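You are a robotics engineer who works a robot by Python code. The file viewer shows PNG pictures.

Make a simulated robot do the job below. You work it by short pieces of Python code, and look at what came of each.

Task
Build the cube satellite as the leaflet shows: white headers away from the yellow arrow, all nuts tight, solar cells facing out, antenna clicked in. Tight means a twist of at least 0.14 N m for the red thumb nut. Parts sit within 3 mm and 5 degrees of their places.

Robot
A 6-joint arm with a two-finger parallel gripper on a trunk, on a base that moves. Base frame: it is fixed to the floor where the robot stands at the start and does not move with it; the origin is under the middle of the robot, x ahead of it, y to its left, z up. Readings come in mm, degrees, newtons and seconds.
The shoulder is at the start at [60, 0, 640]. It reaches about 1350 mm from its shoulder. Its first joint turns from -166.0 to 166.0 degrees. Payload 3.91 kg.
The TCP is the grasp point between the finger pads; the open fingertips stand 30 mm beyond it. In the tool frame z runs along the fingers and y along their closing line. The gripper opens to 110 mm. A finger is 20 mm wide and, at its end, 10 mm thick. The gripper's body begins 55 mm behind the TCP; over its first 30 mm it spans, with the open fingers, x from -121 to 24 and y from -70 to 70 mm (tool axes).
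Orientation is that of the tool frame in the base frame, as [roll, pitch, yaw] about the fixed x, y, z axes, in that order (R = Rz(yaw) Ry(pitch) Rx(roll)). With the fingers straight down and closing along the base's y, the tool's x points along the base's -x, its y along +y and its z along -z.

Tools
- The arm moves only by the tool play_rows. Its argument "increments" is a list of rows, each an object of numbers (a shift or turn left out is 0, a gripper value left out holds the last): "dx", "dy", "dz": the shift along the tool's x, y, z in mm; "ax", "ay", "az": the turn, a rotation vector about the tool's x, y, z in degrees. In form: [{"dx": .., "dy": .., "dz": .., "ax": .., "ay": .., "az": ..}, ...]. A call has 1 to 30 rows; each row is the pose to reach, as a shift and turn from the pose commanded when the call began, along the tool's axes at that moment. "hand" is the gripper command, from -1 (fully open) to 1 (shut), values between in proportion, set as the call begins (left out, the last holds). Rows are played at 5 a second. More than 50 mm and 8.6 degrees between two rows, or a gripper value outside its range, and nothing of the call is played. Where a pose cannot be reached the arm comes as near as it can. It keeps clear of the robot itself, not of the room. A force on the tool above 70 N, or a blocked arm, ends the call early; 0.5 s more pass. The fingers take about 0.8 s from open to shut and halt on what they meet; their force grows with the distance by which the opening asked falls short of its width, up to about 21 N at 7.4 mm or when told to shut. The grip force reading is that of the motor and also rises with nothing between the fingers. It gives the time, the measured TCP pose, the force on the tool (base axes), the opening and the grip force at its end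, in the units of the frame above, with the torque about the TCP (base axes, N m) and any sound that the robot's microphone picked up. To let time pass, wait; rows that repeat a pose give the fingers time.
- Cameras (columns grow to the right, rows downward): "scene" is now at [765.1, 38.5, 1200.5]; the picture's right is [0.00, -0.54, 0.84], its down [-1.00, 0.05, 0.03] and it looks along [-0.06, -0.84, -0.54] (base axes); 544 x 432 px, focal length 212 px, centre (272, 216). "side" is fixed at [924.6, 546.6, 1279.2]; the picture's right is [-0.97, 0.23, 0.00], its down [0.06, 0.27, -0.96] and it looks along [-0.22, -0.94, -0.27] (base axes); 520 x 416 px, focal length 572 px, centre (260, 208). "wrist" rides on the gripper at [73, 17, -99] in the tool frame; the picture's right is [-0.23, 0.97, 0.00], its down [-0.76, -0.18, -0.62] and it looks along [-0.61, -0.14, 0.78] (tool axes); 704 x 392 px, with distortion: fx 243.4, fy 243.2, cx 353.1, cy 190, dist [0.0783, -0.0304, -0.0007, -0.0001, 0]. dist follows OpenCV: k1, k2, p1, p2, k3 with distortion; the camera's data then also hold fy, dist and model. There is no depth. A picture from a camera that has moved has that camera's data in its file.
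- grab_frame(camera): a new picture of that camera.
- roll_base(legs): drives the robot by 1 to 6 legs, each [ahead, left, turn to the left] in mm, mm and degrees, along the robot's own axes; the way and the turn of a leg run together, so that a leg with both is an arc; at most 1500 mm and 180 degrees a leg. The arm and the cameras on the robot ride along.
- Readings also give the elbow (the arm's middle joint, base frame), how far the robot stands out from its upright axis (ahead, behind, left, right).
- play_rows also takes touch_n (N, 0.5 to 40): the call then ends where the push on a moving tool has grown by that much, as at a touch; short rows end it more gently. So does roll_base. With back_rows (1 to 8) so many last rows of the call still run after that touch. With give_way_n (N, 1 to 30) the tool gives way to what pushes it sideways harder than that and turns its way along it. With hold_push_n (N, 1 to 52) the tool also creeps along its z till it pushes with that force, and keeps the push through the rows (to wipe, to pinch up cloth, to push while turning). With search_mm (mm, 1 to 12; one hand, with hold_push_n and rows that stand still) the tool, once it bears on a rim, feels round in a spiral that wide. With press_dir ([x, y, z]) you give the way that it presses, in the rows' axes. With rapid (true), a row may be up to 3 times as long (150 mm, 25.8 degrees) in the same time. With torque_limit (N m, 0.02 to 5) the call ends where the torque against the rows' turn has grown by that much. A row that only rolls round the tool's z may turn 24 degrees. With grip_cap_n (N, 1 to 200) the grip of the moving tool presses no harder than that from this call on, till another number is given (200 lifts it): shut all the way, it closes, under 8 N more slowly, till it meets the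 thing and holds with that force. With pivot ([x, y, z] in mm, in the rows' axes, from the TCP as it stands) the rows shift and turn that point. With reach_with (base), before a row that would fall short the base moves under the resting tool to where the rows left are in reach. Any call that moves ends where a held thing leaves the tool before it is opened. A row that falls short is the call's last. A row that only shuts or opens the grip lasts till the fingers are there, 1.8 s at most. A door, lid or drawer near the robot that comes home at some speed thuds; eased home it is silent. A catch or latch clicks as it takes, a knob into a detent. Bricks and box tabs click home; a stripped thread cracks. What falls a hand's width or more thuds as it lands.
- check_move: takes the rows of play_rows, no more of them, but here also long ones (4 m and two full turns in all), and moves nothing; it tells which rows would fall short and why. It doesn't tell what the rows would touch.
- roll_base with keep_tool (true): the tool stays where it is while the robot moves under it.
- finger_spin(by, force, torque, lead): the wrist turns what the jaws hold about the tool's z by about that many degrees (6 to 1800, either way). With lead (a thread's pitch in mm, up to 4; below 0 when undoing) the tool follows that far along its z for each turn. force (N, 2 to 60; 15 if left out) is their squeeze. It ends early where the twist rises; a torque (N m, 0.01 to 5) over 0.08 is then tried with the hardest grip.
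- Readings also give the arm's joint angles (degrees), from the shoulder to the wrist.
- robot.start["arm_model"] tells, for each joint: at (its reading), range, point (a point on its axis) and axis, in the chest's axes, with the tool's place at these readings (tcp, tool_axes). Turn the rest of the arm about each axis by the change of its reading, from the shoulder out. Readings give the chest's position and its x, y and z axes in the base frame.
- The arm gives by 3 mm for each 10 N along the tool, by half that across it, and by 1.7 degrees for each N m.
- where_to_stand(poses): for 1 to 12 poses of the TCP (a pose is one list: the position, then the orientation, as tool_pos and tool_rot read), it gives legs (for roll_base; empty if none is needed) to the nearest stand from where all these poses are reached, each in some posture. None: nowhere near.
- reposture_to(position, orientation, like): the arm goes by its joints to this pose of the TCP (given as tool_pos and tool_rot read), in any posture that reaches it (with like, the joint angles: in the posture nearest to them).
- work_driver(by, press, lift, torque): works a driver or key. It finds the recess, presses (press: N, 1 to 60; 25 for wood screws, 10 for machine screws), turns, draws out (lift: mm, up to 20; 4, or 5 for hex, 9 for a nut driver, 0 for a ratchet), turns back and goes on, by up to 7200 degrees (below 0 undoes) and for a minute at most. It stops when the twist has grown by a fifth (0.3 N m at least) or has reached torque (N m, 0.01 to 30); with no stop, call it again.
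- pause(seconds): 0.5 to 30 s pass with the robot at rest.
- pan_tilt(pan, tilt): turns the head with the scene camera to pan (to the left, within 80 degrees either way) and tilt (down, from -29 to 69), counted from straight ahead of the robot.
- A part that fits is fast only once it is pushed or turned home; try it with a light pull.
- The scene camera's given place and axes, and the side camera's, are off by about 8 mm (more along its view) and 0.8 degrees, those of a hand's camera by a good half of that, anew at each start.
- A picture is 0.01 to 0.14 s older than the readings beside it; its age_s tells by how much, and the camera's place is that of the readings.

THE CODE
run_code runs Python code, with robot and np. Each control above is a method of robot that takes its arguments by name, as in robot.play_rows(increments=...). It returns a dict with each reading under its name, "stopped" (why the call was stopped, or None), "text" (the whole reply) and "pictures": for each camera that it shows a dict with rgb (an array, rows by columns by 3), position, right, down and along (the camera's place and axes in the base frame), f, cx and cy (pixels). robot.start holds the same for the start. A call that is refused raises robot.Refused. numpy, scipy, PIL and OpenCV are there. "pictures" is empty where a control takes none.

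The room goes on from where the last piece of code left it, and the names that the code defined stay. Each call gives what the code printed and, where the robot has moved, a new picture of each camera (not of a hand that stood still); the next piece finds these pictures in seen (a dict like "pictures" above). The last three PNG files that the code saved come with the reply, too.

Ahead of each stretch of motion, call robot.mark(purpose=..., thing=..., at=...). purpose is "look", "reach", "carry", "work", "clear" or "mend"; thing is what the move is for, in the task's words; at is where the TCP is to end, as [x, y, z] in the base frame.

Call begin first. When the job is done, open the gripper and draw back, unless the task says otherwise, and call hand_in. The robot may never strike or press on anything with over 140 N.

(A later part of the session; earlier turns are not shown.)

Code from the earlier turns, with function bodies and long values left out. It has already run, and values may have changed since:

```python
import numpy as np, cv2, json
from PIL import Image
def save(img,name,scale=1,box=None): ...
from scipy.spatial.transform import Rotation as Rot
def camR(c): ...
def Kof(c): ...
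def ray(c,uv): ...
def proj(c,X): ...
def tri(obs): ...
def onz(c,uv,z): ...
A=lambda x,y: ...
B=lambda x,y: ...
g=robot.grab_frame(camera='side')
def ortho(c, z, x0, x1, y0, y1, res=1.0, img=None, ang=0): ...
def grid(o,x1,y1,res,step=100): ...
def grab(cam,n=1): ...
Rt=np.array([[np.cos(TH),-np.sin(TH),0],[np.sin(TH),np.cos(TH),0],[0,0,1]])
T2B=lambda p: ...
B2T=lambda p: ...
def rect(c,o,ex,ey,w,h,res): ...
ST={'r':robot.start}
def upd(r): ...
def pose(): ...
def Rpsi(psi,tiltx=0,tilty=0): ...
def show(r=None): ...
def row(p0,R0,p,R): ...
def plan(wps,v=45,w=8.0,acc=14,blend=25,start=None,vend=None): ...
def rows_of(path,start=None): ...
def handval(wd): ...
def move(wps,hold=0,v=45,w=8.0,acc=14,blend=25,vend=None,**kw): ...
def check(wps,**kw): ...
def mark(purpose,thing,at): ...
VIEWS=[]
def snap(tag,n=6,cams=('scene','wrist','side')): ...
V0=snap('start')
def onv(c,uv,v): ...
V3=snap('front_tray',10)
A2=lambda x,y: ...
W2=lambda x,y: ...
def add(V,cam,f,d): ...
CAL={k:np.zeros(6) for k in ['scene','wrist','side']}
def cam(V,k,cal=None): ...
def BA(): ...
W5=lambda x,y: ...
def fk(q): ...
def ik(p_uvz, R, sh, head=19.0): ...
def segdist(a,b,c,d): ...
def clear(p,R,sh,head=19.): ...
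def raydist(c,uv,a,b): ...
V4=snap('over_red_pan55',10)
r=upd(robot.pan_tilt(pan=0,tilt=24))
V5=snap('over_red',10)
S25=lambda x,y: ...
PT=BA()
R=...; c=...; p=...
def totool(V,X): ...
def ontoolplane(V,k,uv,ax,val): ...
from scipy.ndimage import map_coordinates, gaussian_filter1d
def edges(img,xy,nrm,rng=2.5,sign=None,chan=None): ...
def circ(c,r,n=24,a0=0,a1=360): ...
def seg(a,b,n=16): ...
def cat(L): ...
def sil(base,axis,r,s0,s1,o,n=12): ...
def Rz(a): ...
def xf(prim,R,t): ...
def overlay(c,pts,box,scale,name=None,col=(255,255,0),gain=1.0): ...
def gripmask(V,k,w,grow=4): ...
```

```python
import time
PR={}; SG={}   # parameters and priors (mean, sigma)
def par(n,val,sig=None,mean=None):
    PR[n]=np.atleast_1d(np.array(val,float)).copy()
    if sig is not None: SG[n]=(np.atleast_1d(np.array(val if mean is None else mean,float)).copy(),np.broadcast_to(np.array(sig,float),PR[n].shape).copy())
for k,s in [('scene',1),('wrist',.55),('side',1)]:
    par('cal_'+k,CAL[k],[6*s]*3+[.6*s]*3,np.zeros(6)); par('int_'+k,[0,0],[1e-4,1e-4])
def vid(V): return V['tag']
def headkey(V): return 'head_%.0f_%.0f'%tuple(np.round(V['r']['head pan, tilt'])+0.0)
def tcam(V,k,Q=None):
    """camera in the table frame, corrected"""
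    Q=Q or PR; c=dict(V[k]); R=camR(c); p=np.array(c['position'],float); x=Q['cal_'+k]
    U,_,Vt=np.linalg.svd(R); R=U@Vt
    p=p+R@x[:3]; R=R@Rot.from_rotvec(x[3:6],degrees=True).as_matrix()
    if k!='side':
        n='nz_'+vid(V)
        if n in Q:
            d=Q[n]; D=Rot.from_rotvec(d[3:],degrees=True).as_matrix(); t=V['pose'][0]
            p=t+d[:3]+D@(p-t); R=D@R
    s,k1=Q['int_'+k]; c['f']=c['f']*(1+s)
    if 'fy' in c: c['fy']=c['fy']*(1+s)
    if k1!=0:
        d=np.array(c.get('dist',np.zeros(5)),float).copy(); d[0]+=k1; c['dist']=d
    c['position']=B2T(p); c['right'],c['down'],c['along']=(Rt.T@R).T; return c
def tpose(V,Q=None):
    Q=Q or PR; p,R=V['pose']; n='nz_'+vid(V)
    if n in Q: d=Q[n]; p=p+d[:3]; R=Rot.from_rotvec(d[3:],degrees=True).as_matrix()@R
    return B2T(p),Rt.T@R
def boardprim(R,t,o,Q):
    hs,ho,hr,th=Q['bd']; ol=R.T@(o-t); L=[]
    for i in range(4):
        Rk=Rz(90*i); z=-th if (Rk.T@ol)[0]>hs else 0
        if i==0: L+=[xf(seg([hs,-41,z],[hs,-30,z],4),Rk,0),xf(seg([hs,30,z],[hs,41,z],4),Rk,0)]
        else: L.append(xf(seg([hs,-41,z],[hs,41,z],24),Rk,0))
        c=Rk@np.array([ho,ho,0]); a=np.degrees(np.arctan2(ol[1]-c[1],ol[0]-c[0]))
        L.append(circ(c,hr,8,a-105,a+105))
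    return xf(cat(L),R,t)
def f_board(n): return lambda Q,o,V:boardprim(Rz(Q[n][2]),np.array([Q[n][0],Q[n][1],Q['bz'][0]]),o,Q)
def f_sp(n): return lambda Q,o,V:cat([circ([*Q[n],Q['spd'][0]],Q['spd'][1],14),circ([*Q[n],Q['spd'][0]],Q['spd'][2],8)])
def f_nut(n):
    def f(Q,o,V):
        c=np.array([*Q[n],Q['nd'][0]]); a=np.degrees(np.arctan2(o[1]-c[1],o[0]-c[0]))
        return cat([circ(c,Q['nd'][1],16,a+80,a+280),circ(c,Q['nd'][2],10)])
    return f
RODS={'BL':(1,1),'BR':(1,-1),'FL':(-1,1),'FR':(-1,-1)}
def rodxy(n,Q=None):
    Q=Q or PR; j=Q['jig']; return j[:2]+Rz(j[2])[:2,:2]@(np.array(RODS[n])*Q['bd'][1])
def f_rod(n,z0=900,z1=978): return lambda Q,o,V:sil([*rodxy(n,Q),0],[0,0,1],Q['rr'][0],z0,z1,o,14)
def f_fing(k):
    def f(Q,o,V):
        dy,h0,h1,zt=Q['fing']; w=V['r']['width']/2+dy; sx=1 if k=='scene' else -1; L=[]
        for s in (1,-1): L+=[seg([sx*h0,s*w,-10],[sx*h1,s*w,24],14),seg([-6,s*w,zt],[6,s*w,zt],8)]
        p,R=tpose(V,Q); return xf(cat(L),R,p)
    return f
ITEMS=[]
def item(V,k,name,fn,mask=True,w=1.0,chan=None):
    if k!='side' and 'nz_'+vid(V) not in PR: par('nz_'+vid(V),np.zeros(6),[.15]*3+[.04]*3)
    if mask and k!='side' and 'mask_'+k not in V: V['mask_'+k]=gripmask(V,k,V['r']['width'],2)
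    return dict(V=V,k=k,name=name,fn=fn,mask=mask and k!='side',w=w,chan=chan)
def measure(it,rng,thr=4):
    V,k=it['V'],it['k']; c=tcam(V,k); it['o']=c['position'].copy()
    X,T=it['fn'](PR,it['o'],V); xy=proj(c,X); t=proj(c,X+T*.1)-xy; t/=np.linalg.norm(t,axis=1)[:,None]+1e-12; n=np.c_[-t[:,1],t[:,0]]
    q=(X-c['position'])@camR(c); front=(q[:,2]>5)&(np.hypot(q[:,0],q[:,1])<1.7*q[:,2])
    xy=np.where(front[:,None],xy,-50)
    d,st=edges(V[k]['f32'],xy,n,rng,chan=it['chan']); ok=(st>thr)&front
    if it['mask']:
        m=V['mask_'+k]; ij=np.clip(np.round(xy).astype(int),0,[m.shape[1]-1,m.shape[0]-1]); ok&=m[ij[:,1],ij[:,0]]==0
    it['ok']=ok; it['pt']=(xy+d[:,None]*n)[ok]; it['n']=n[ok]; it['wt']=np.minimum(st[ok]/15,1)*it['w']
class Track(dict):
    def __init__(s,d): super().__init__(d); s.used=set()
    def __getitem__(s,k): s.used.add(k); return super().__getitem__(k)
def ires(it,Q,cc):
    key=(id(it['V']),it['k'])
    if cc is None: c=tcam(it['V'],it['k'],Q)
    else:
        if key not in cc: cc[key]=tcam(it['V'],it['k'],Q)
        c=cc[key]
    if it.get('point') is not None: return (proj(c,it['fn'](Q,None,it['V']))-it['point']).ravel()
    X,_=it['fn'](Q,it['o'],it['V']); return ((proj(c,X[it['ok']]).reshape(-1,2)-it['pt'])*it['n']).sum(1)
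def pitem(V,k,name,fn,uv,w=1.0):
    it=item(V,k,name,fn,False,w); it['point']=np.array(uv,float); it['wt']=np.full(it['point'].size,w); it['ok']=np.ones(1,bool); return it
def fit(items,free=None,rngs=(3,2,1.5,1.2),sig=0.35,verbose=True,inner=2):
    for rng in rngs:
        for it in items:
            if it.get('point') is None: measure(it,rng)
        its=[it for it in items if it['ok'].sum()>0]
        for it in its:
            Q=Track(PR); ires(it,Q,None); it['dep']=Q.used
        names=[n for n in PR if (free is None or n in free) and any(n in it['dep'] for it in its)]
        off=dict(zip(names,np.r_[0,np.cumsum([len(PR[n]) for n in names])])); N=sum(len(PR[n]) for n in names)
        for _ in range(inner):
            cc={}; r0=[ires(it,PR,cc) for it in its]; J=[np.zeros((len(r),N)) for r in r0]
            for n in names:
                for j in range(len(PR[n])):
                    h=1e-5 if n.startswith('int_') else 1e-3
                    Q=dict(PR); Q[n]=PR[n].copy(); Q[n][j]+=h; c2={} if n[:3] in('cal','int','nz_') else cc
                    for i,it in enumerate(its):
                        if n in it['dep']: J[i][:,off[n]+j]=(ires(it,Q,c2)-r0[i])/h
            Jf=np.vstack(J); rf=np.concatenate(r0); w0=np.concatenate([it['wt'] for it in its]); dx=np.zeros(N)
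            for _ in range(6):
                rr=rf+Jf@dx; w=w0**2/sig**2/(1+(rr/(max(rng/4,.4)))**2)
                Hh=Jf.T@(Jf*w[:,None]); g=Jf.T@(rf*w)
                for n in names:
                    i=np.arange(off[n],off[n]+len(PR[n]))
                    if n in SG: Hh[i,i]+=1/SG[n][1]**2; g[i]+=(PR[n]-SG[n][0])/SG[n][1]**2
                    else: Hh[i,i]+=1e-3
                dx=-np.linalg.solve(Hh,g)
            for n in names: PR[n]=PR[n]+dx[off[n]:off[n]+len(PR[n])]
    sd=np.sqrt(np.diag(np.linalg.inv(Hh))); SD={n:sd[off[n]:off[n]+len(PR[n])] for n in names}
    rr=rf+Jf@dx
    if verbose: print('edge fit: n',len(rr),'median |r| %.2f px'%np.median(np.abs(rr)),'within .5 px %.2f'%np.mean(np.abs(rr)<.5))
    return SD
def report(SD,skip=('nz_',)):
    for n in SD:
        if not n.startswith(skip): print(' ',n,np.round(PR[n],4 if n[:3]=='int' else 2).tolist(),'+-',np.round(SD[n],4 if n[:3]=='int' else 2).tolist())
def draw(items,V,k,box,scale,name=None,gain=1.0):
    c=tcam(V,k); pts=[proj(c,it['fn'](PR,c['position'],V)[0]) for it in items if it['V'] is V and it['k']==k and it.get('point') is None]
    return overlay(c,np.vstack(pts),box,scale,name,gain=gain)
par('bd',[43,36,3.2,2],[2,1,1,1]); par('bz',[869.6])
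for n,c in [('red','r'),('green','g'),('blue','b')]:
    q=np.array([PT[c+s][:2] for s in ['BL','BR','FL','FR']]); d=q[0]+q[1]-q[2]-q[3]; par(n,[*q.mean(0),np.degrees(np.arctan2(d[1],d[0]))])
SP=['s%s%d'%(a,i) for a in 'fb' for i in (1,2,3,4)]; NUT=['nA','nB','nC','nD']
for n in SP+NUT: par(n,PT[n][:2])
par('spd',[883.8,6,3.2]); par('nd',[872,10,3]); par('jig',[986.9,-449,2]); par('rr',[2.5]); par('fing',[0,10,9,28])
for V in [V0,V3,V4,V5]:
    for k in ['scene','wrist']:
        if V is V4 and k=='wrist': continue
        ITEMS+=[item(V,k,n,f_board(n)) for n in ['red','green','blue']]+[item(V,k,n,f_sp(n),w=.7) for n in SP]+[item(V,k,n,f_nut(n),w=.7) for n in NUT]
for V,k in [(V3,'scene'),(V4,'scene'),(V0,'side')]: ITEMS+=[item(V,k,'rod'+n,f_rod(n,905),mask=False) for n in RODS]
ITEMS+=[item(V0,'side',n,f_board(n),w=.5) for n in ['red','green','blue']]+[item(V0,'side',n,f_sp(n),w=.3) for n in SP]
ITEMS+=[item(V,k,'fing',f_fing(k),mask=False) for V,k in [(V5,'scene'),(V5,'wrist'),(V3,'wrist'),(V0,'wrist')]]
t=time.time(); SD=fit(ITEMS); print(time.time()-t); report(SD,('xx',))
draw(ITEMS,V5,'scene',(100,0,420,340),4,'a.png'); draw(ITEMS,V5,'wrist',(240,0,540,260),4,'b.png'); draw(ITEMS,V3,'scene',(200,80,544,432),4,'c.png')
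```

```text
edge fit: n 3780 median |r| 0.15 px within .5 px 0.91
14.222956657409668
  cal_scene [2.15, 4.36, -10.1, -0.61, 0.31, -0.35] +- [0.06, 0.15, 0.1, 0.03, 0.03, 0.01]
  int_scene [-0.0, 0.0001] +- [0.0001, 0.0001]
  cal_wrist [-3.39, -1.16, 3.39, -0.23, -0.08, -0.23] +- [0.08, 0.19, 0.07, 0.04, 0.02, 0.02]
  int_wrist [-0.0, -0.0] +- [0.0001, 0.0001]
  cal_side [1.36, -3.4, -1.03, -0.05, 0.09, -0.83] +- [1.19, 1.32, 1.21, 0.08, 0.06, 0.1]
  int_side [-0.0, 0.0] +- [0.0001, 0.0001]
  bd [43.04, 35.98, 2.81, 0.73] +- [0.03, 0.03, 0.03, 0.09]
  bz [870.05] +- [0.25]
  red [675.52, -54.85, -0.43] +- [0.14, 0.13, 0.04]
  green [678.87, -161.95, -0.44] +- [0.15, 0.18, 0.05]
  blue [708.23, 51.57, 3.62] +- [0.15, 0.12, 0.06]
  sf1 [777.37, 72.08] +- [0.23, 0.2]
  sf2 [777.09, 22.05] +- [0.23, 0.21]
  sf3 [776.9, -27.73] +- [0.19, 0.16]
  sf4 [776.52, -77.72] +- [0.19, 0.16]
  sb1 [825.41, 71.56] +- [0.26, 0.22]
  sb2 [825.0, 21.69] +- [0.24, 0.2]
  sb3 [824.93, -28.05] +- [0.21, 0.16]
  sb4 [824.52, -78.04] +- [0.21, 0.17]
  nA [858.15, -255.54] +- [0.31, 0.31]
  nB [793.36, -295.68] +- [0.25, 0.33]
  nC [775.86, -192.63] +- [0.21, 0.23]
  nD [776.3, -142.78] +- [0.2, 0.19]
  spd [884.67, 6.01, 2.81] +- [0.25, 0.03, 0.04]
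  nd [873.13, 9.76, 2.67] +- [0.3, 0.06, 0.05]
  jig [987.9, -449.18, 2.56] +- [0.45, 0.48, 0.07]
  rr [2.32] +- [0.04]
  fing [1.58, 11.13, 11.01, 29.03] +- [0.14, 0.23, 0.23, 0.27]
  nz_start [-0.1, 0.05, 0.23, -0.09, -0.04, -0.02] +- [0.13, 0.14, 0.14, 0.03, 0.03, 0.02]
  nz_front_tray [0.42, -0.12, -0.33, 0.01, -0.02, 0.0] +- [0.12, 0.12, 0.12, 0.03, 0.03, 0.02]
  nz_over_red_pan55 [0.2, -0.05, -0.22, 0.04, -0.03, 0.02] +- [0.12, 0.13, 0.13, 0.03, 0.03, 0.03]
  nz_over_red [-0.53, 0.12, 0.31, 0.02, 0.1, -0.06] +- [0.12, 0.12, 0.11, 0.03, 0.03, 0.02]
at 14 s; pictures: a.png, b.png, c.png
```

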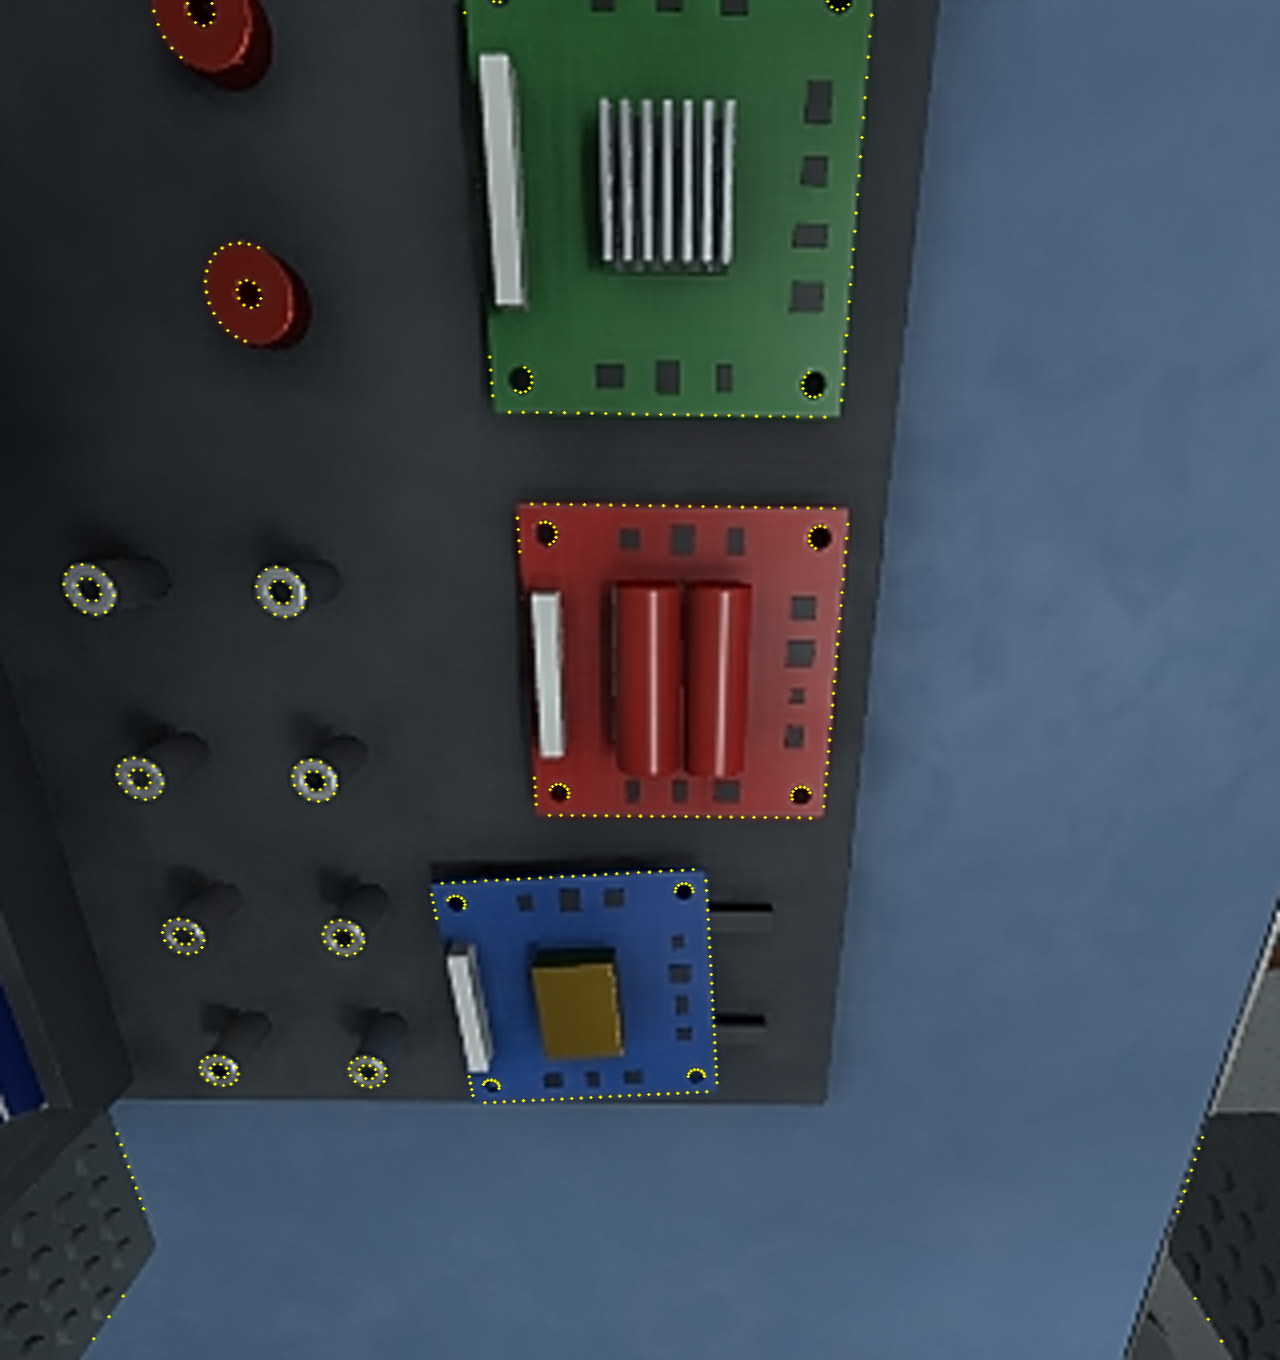

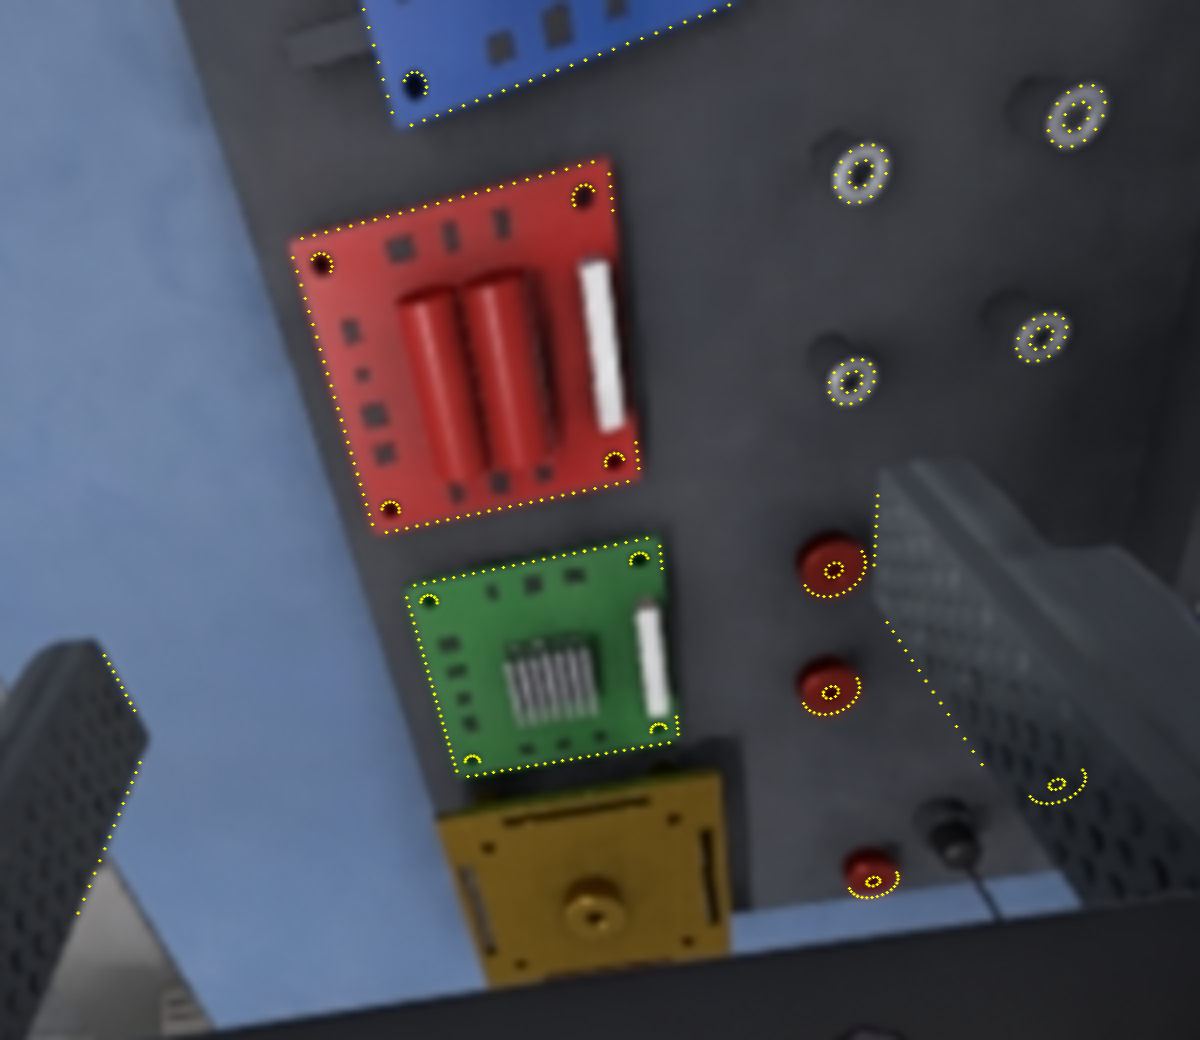

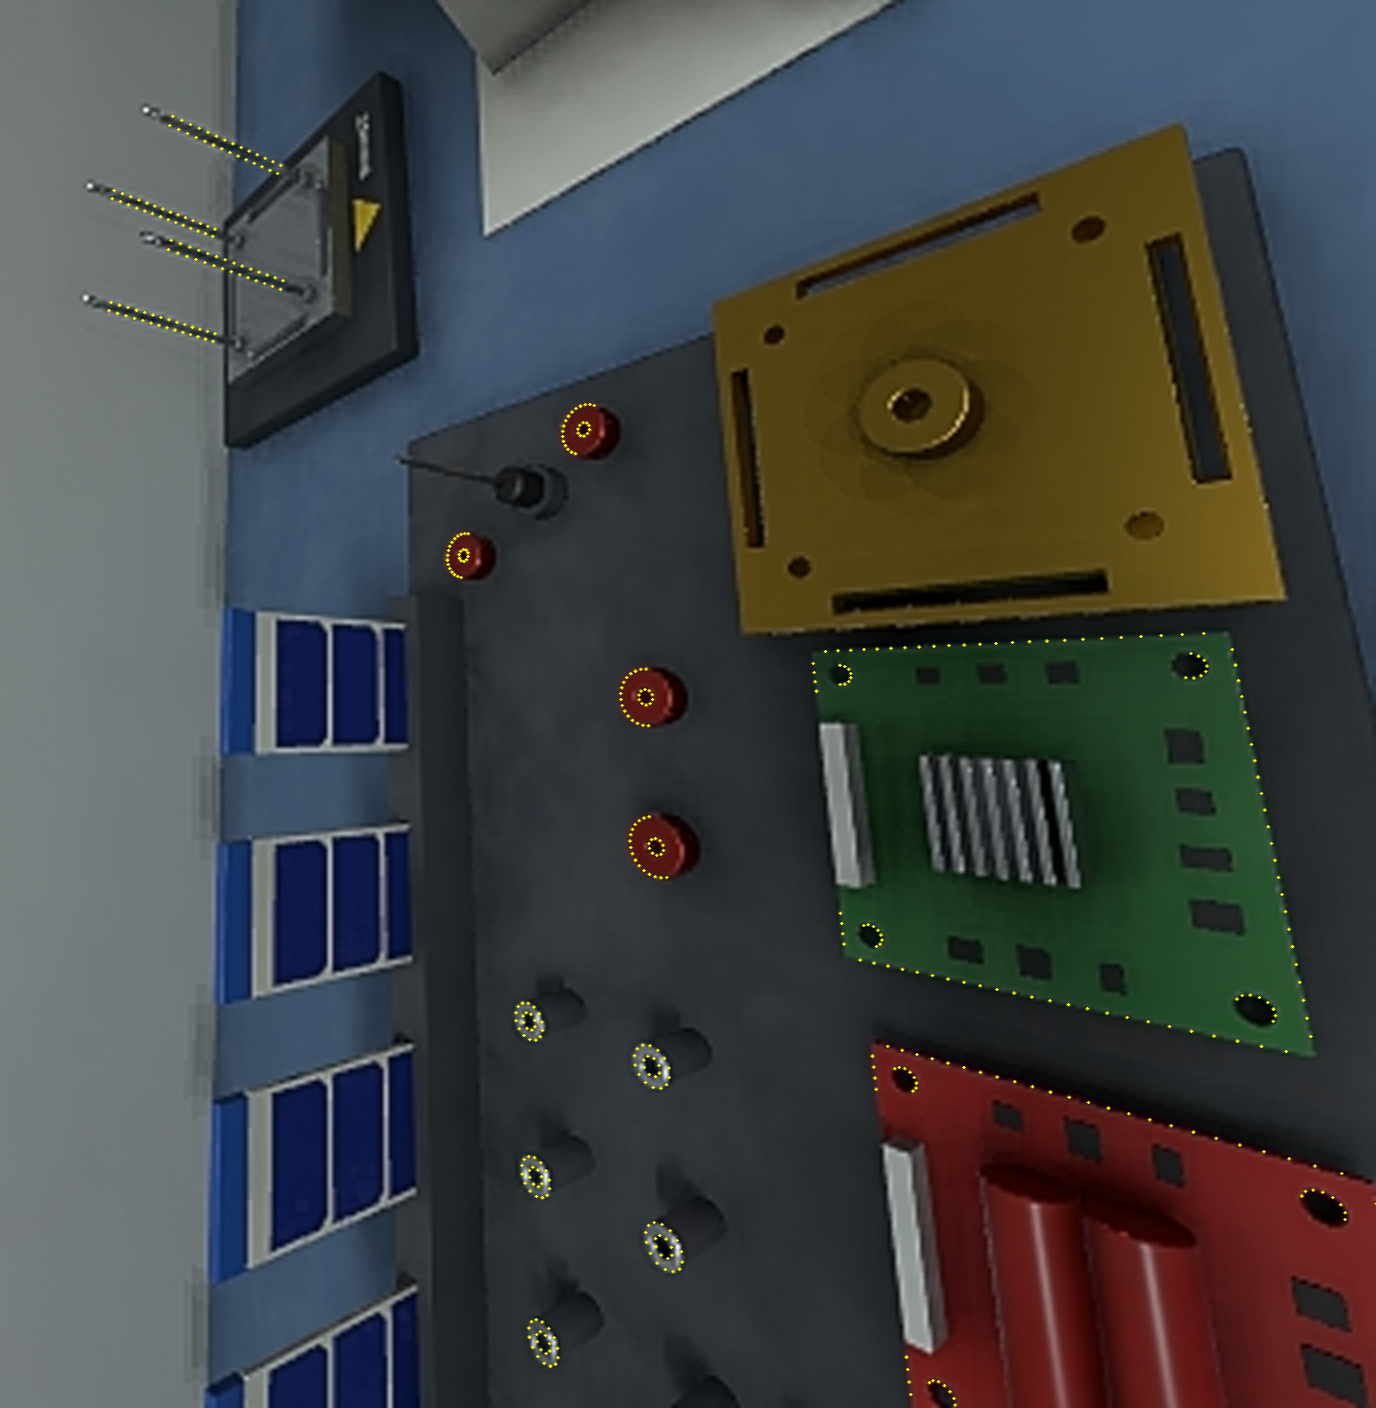

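```python
mark('reach','red board',[675.5,-54.9,893])
r=move([([675.5,-54.9,925],Rpsi(-0.43))],hold=1,hand=handval(100))
V6=snap('pre_red',8)
for k in ['scene','wrist']:
    ITEMS+=[item(V6,k,n,f_board(n)) for n in ['red','green','blue']]+[item(V6,k,n,f_sp(n),w=.7) for n in SP]+[item(V6,k,n,f_nut(n),w=.7) for n in NUT]
ITEMS=[it for it in ITEMS if it['name']!='fing']
for k in ['scene','wrist']: SG['int_'+k]=(np.zeros(2),np.array([.01,.01]))
for n in PR:
    if n.startswith('nz_'): SG[n]=(np.zeros(6),np.array([.25]*3+[.05]*3))
SD=fit(ITEMS); report(SD,('xx',))
par('fing',[0,10,10,30])
FI=[item(V6,k,'fing',f_fing(k),mask=False) for k in ['scene','wrist']]
draw(ITEMS+FI,V6,'scene',(0,0,544,432),2.6,'a.png',1.5); draw(ITEMS+FI,V6,'wrist',(200,0,600,280),3.5,'b.png')
```

```text
t 16.2 uvz [677.06 -55.81 924.  ] psi -0.40 lean [-0.  -0.1] F [ 0.35 -0.09 -0.4 ] M [-0.01 -0.   -0.01] w 100.0 g 0.0 stopped None
edge fit: n 4248 median |r| 0.15 px within .5 px 0.91
  cal_scene [2.68, 4.55, -10.19, -0.63, 0.28, -0.38] +- [0.18, 0.32, 0.21, 0.02, 0.03, 0.01]
  int_scene [-0.001, 0.0017] +- [0.0008, 0.0005]
  cal_wrist [-3.46, -2.59, 1.96, -0.43, -0.13, -0.21] +- [0.16, 0.23, 0.26, 0.03, 0.02, 0.02]
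  int_wrist [0.0047, -0.0014] +- [0.0008, 0.0003]
  cal_side [1.95, -2.96, -1.9, -0.03, 0.05, -0.78] +- [1.22, 1.32, 1.3, 0.08, 0.06, 0.09]
  int_side [-0.0, 0.0] +- [0.0001, 0.0001]
  bd [43.03, 35.99, 2.9, 0.56] +- [0.04, 0.04, 0.02, 0.06]
  bz [869.65] +- [0.35]
  red [675.54, -54.66, -0.41] +- [0.21, 0.27, 0.03]
  green [678.93, -161.85, -0.41] +- [0.22, 0.34, 0.04]
  blue [708.19, 51.87, 3.64] +- [0.23, 0.23, 0.05]
  sf1 [777.57, 72.47] +- [0.29, 0.27]
  sf2 [777.23, 22.41] +- [0.3, 0.29]
  sf3 [777.05, -27.44] +- [0.27, 0.27]
  sf4 [776.67, -77.44] +- [0.27, 0.3]
  sb1 [825.51, 72.08] +- [0.35, 0.29]
  sb2 [825.09, 22.07] +- [0.34, 0.29]
  sb3 [825.1, -27.7] +- [0.31, 0.28]
  sb4 [824.66, -77.7] +- [0.31, 0.3]
  nA [858.17, -255.27] +- [0.4, 0.49]
  nB [793.41, -295.31] +- [0.33, 0.53]
  nC [775.84, -192.46] +- [0.29, 0.39]
  nD [776.36, -142.57] +- [0.28, 0.34]
  spd [884.59, 6.05, 2.83] +- [0.34, 0.02, 0.03]
  nd [872.99, 9.76, 2.7] +- [0.39, 0.05, 0.05]
  jig [988.21, -449.17, 2.58] +- [0.56, 0.72, 0.07]
  rr [2.32] +- [0.04]
  nz_start [-0.03, 0.2, 0.11, -0.05, -0.07, 0.04] +- [0.24, 0.23, 0.22, 0.04, 0.04, 0.03]
  nz_front_tray [0.45, -0.2, -0.26, 0.02, -0.06, -0.0] +- [0.17, 0.16, 0.18, 0.04, 0.04, 0.03]
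  nz_over_red_pan55 [0.45, 0.08, -0.15, 0.05, -0.07, -0.0] +- [0.18, 0.18, 0.2, 0.04, 0.04, 0.03]
  nz_over_red [-0.54, -0.01, 0.07, 0.01, 0.02, -0.03] +- [0.16, 0.16, 0.15, 0.03, 0.04, 0.03]
  nz_pre_red [-0.32, -0.07, 0.21, -0.05, 0.12, -0.03] +- [0.15, 0.15, 0.16, 0.03, 0.03, 0.03]
at 16 s; pictures: scene, wrist, side, a.png, b.png
```

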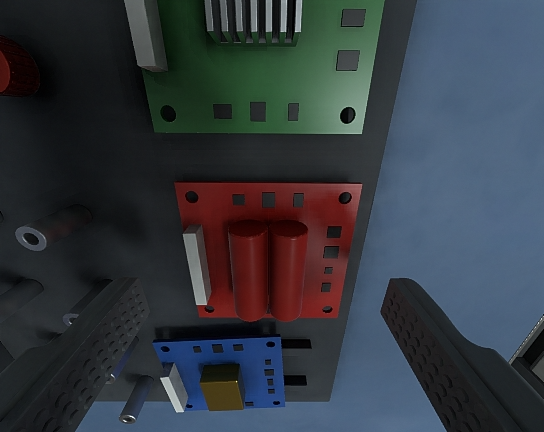

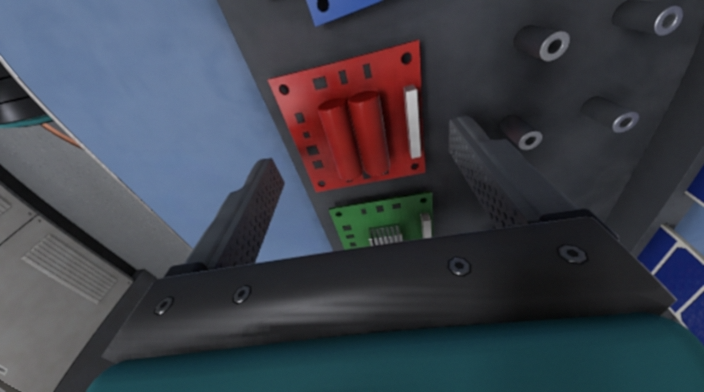

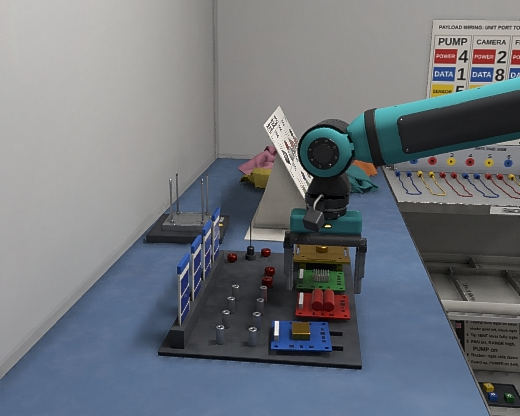

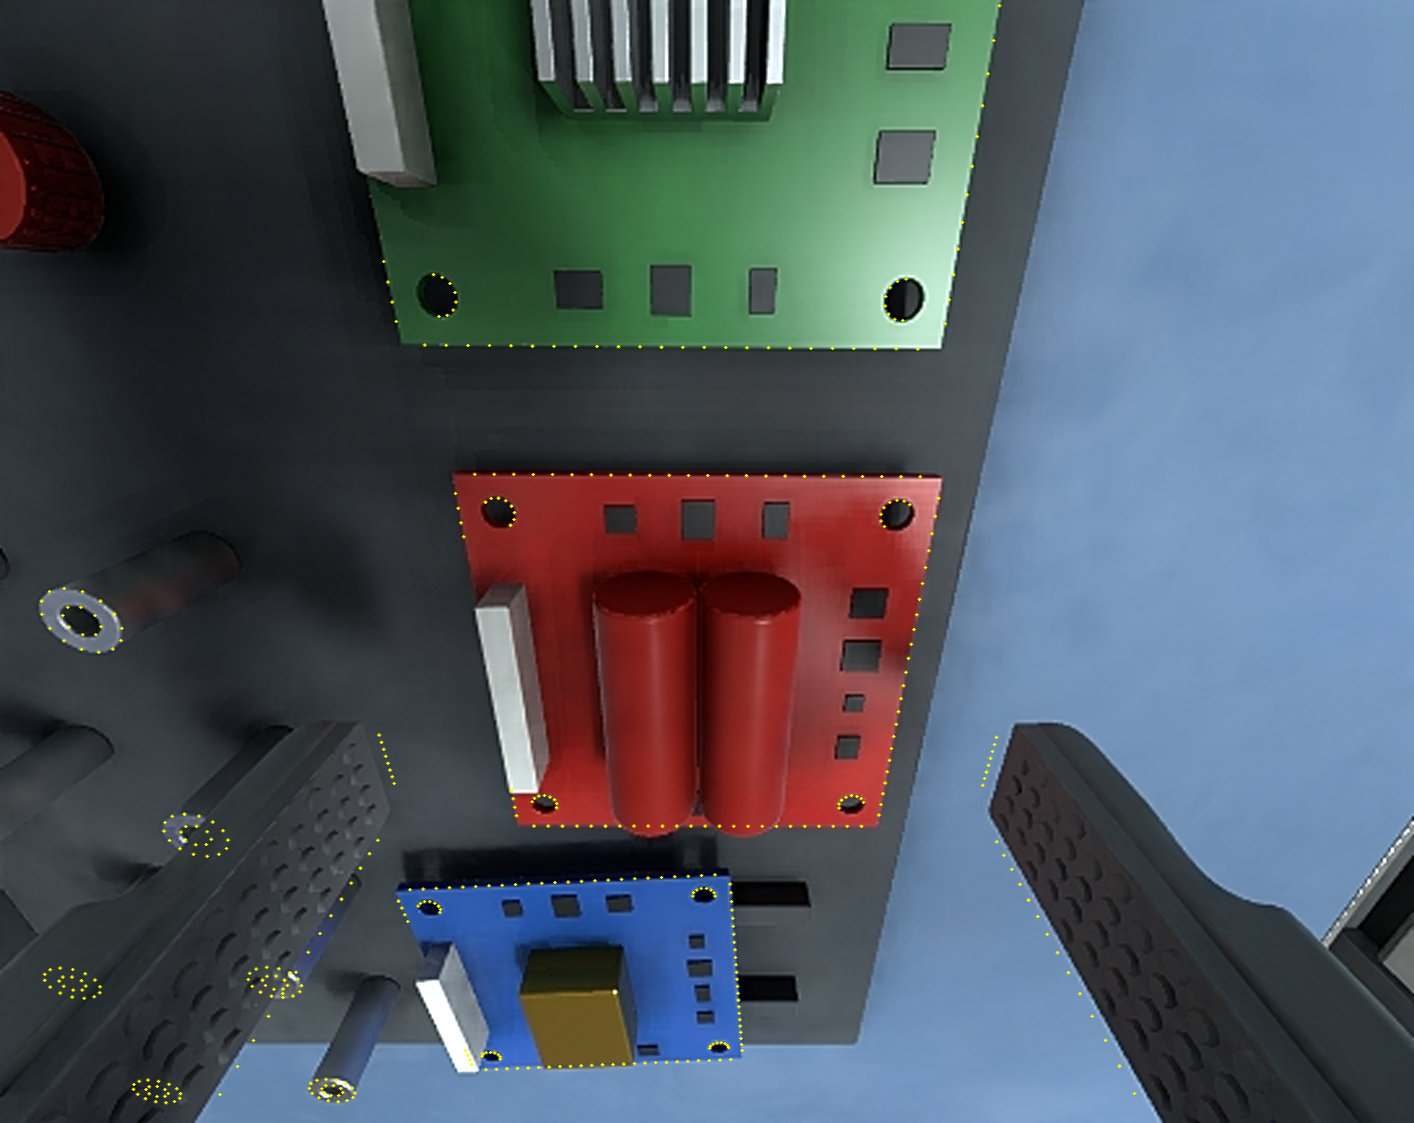

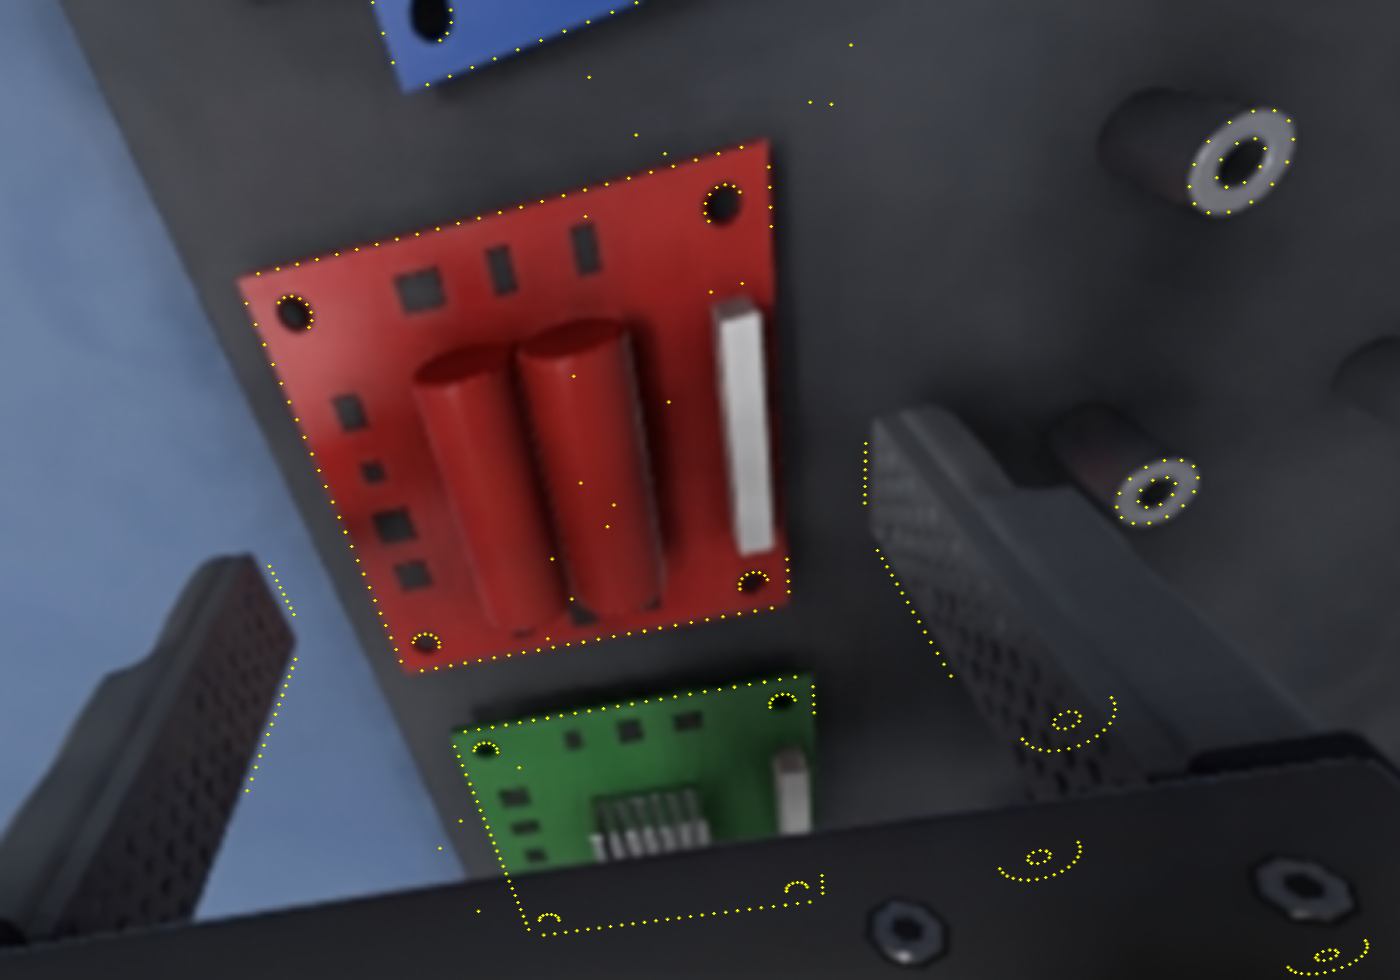

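```python
FI=[item(V,k,'fing',f_fing(k),mask=False) for k in ['scene','wrist'] for V in (V5,V6)]
par('fing',[0.5,10,10,27.5])
report(fit(FI,free=['fing'],rngs=(3,2,1.5)))
def ttri(obs):
    X,e=tri([(tcam(V,k),uv) for V,k,uv in obs]); return X,e
def tonz(V,k,uv,z): return onz(tcam(V,k),uv,z)
# spacer foot
def f_spfoot(n):
    def f(Q,o,V):
        c=np.array([*Q[n],Q['trayz'][0]]); a=np.degrees(np.arctan2(o[1]-c[1],o[0]-c[0])); return circ(c,6,16,a-70,a+70)
    return f
par('trayz',[858.5])
FT=[item(V,k,'foot',f_spfoot(n)) for V,k in [(V6,'scene'),(V6,'wrist'),(V5,'scene')] for n in ['sf4','sf3','sb3']]
report(fit(FT,free=['trayz'],rngs=(3,2,1.5)))
Z10=lambda x,y:(240+(x+.5)/10-.5,25+(y+.5)/10-.5)
print('plate corners seen from V4, on z=886',[tonz(V4,'scene',Z10(*q),886) for q in [(918,320),(980,852),(540,1165)]])
c=tcam(V4,'scene')
for n,q in dict(FL=(868,812),FR=(835,462),BL=(578,1035),BR=(560,722)).items():
    o=c['position'];d=ray(c,Z10(*q));xy=rodxy(n); t=(xy-o[:2])@d[:2]/(d[:2]@d[:2]); print(n,'collar top',o+t*d,xy)
for n,q in dict(FL=(398,523),FR=(378,128),BL=(138,829),BR=(137,481)).items():
    o=c['position'];d=ray(c,Z10(*q));xy=rodxy(n); t=(xy-o[:2])@d[:2]/(d[:2]@d[:2]); print(n,'tip',o+t*d)
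j=PR['jig']
for z in (882,884,886,888): print(z,[(tonz(V4,'scene',Z10(*q),z)[:2]-j[:2])@Rz(j[2])[:2,:2] for q in [(918,320),(980,852),(540,1165)]])
draw(FI+FT,V6,'scene',(0,160,300,400),4.5,'a.png',2); draw(FI+FT,V6,'wrist',(230,0,600,240),4,'b.png',1.3)
```

```text
edge fit: n 161 median |r| 0.38 px within .5 px 0.63
  fing [0.77, 9.33, 9.3, 28.09] +- [0.1, 0.16, 0.16, 0.15]
edge fit: n 121 median |r| 0.13 px within .5 px 0.93
  trayz [858.59] +- [0.04]
plate corners seen from V4, on z=886 [array([ 937.39, -505.98,  886.  ]), array([ 931.78, -397.61,  886.  ]), array([1039.69, -394.06,  886.  ])]
FL collar top [ 950.31 -415.11  890.17] [ 950.64 -414.84]
FR collar top [ 953.13 -487.21  890.57] [ 953.88 -486.74]
BL collar top [1022.27 -411.9   890.98] [1022.54 -411.6 ]
BR collar top [1025.08 -484.11  891.41] [1025.78 -483.5 ]
FL tip [ 950.34 -415.08  990.46]
FR tip [ 953.75 -486.82  991.3 ]
BL tip [1022.41 -411.75  990.79]
BR tip [1025.54 -483.71  990.82]
882 [array([-50.63, -59.85]), array([-51.38,  50.31]), array([58.22, 48.99])]
884 [array([-51.98, -57.16]), array([-52.72,  52.18]), array([56.06, 50.87])]
886 [array([-53.32, -54.47]), array([-54.05,  54.04]), array([53.9 , 52.74])]
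888 [array([-54.66, -51.77]), array([-55.39,  55.91]), array([51.74, 54.62])]
at 16 s; pictures: a.png, b.png
```

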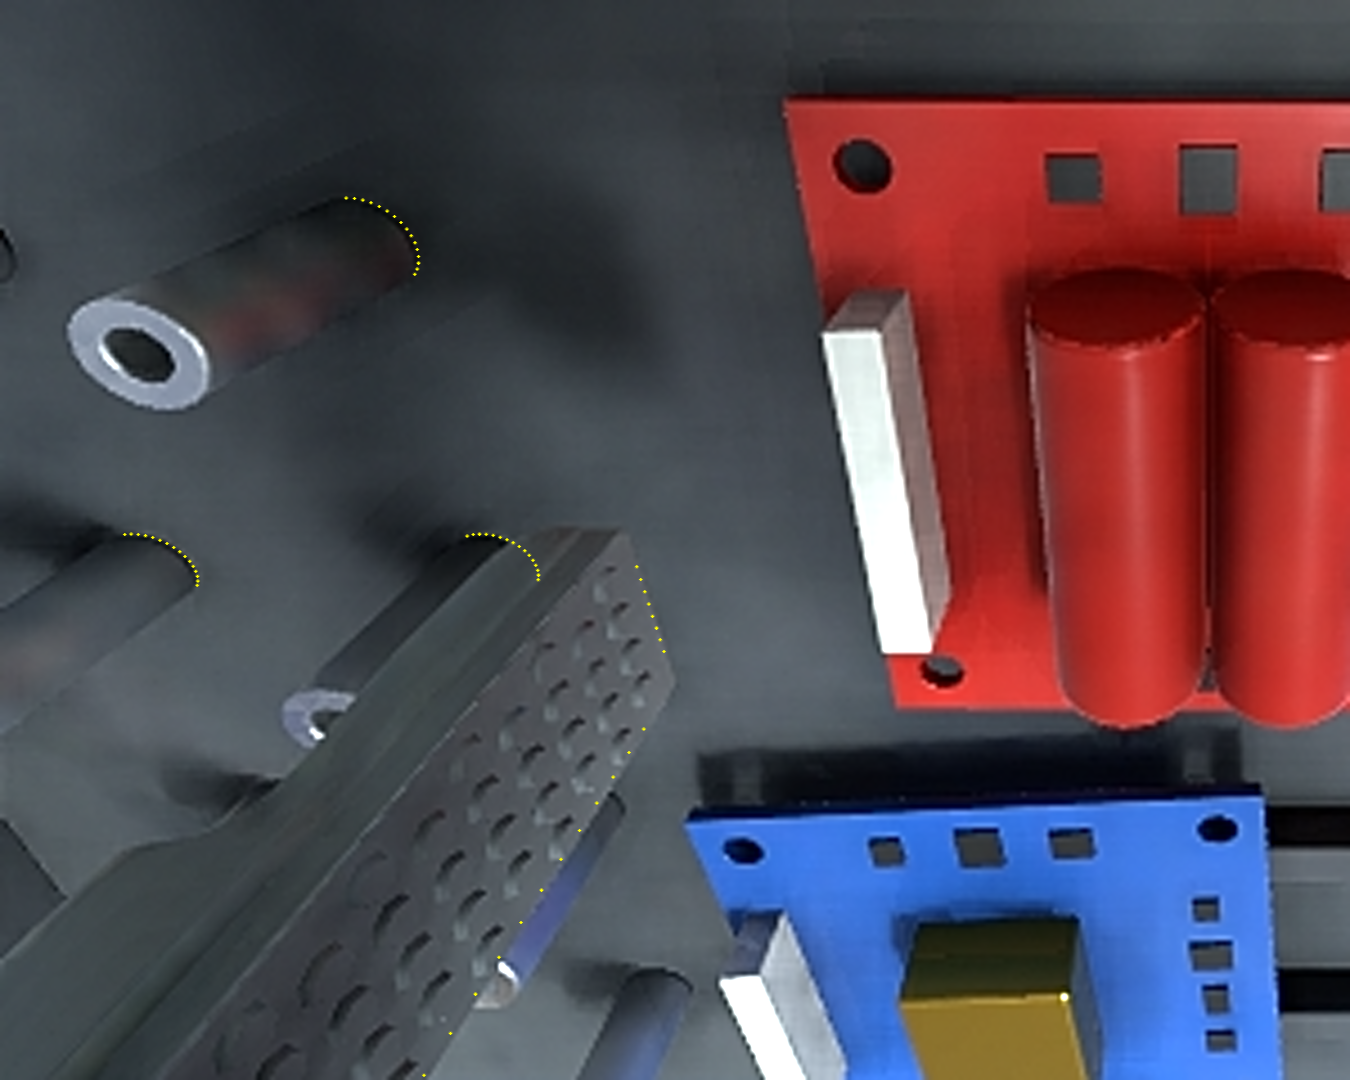

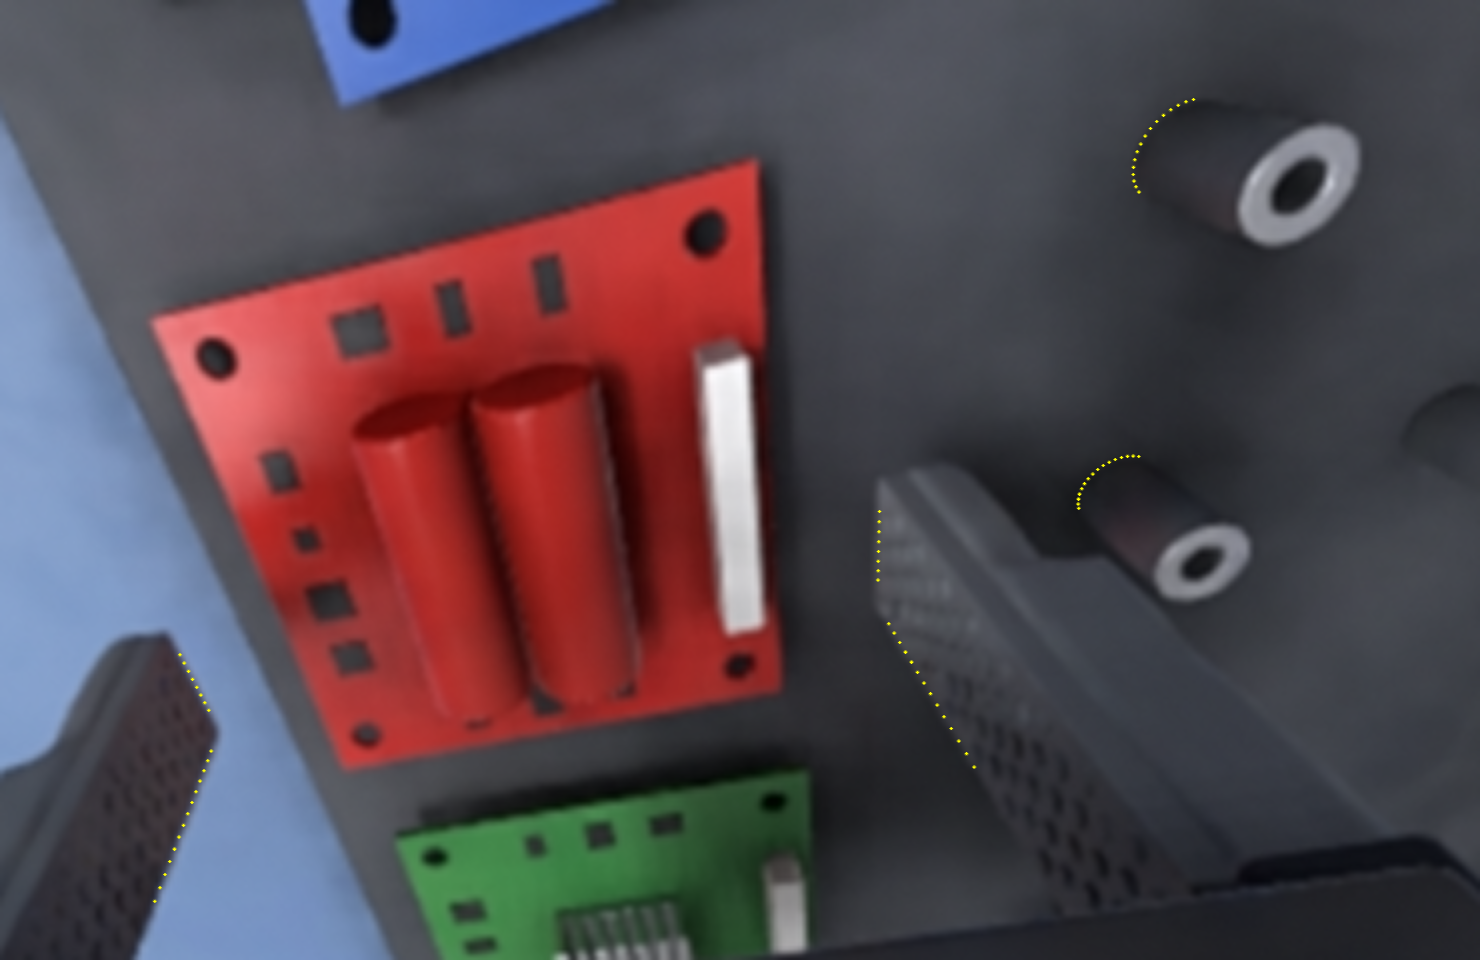

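```python
def grip(hand=1.0,n=1,**kw):
    r=upd(robot.play_rows(increments=[{}]*n,hand=hand,**kw)); show(r); return r
r=move([([675.5,-54.7,893.3],Rpsi(-0.41))],hold=1,v=14,acc=7)
p=B2T(pose()[0])
if not r['stopped'] and abs(p[2]-893.3)<1.0:
    r=grip(1.0); print(r['text'])
V7=snap('grip_red',6)
```

```text
t 17.4 uvz [674.01 -54.32 894.9 ] psi -0.40 lean [-0.  -0.1] F [ 0.65  1.18 -0.9 ] M [-0.02 -0.02  0.  ] w 100.0 g 0.0 stopped None
at 17 s; pictures: scene, wrist, side
```

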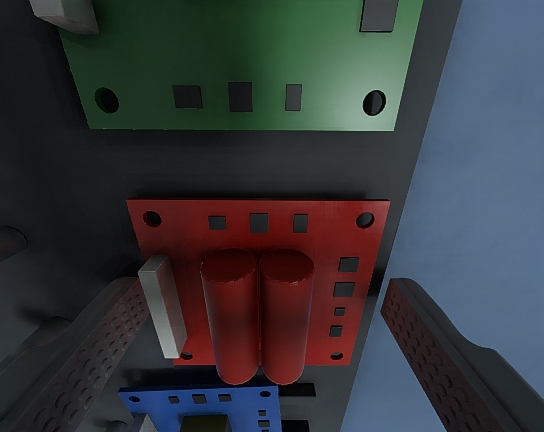

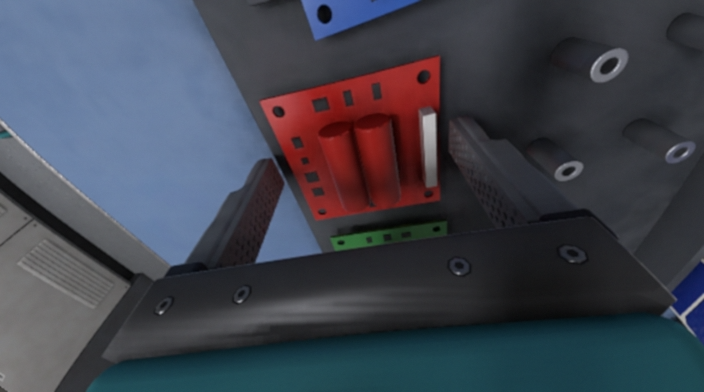

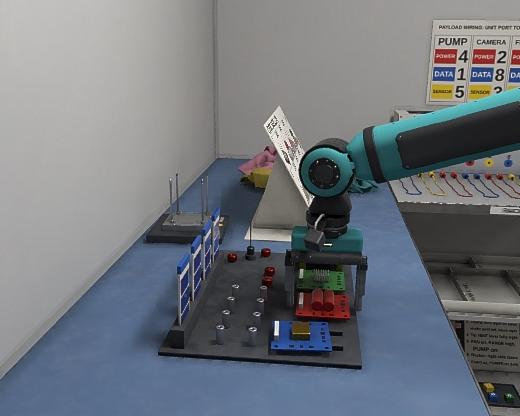

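```python
for V in VIEWS:
    p,R=V['pose']; c=V['wrist']; print(V['tag'],R.T@(c['position']-p),Rot.from_matrix(R.T@camR(c)).as_rotvec(degrees=True), R.T@(V['scene']['position']-p))
c=ST['r']['pictures']['wrist']; p,R=pose(); print('in reply',R.T@(c['position']-p),Rot.from_matrix(R.T@camR(c)).as_rotvec(degrees=True),c['age_s'])
g=robot.grab_frame(camera='wrist'); print(g['text'],g['taken']); c=g['pictures']['wrist']; print(R.T@(c['position']-p))
print(ST['r']['text'])
```

```text
start [ 73.14  18.33 -99.87] [-27.32 -34.55  98.86] [-104.52  -85.28  -75.98]
start_pan55 [  73.14   18.15 -100.  ] [-27.32 -34.45  98.9 ] [-130.9    76.54  -77.16]
leaflet [ 72.45  16.43 -99.84] [-27.4  -34.43  98.66] [-129.25   76.24  -76.23]
front_tray [  72.69   16.   -100.5 ] [-27.5  -34.58  98.83] [-130.01   75.88  -77.36]
over_red_pan55 [  72.52   17.64 -100.9 ] [-27.37 -34.57  98.77] [-130.64   76.2   -77.26]
over_red [  72.52   17.64 -100.9 ] [-27.38 -34.54  98.8 ] [-67.44  -0.08 -28.72]
pre_red [  71.18   17.17 -100.22] [-27.26 -34.46  98.76] [-68.01   0.29 -28.38]
grip_red [ 71.73  16.03 -99.83] [-27.34 -34.53  98.74] [-67.09   0.5  -27.88]
Traceback (most recent call last):
  File "code18", line 4, in <module>
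    c=ST['r']['pictures']['wrist']; p,R=pose(); print('in reply',R.T@(c['position']-p),Rot.from_matrix(R.T@camR(c)).as_rotvec(degrees=True),c['age_s'])
      ~~~~~~~~~~~~~~~~~~~^^^^^^^^^
KeyError: 'wrist'
at 17 s; pictures: none, as the robot has not moved
```

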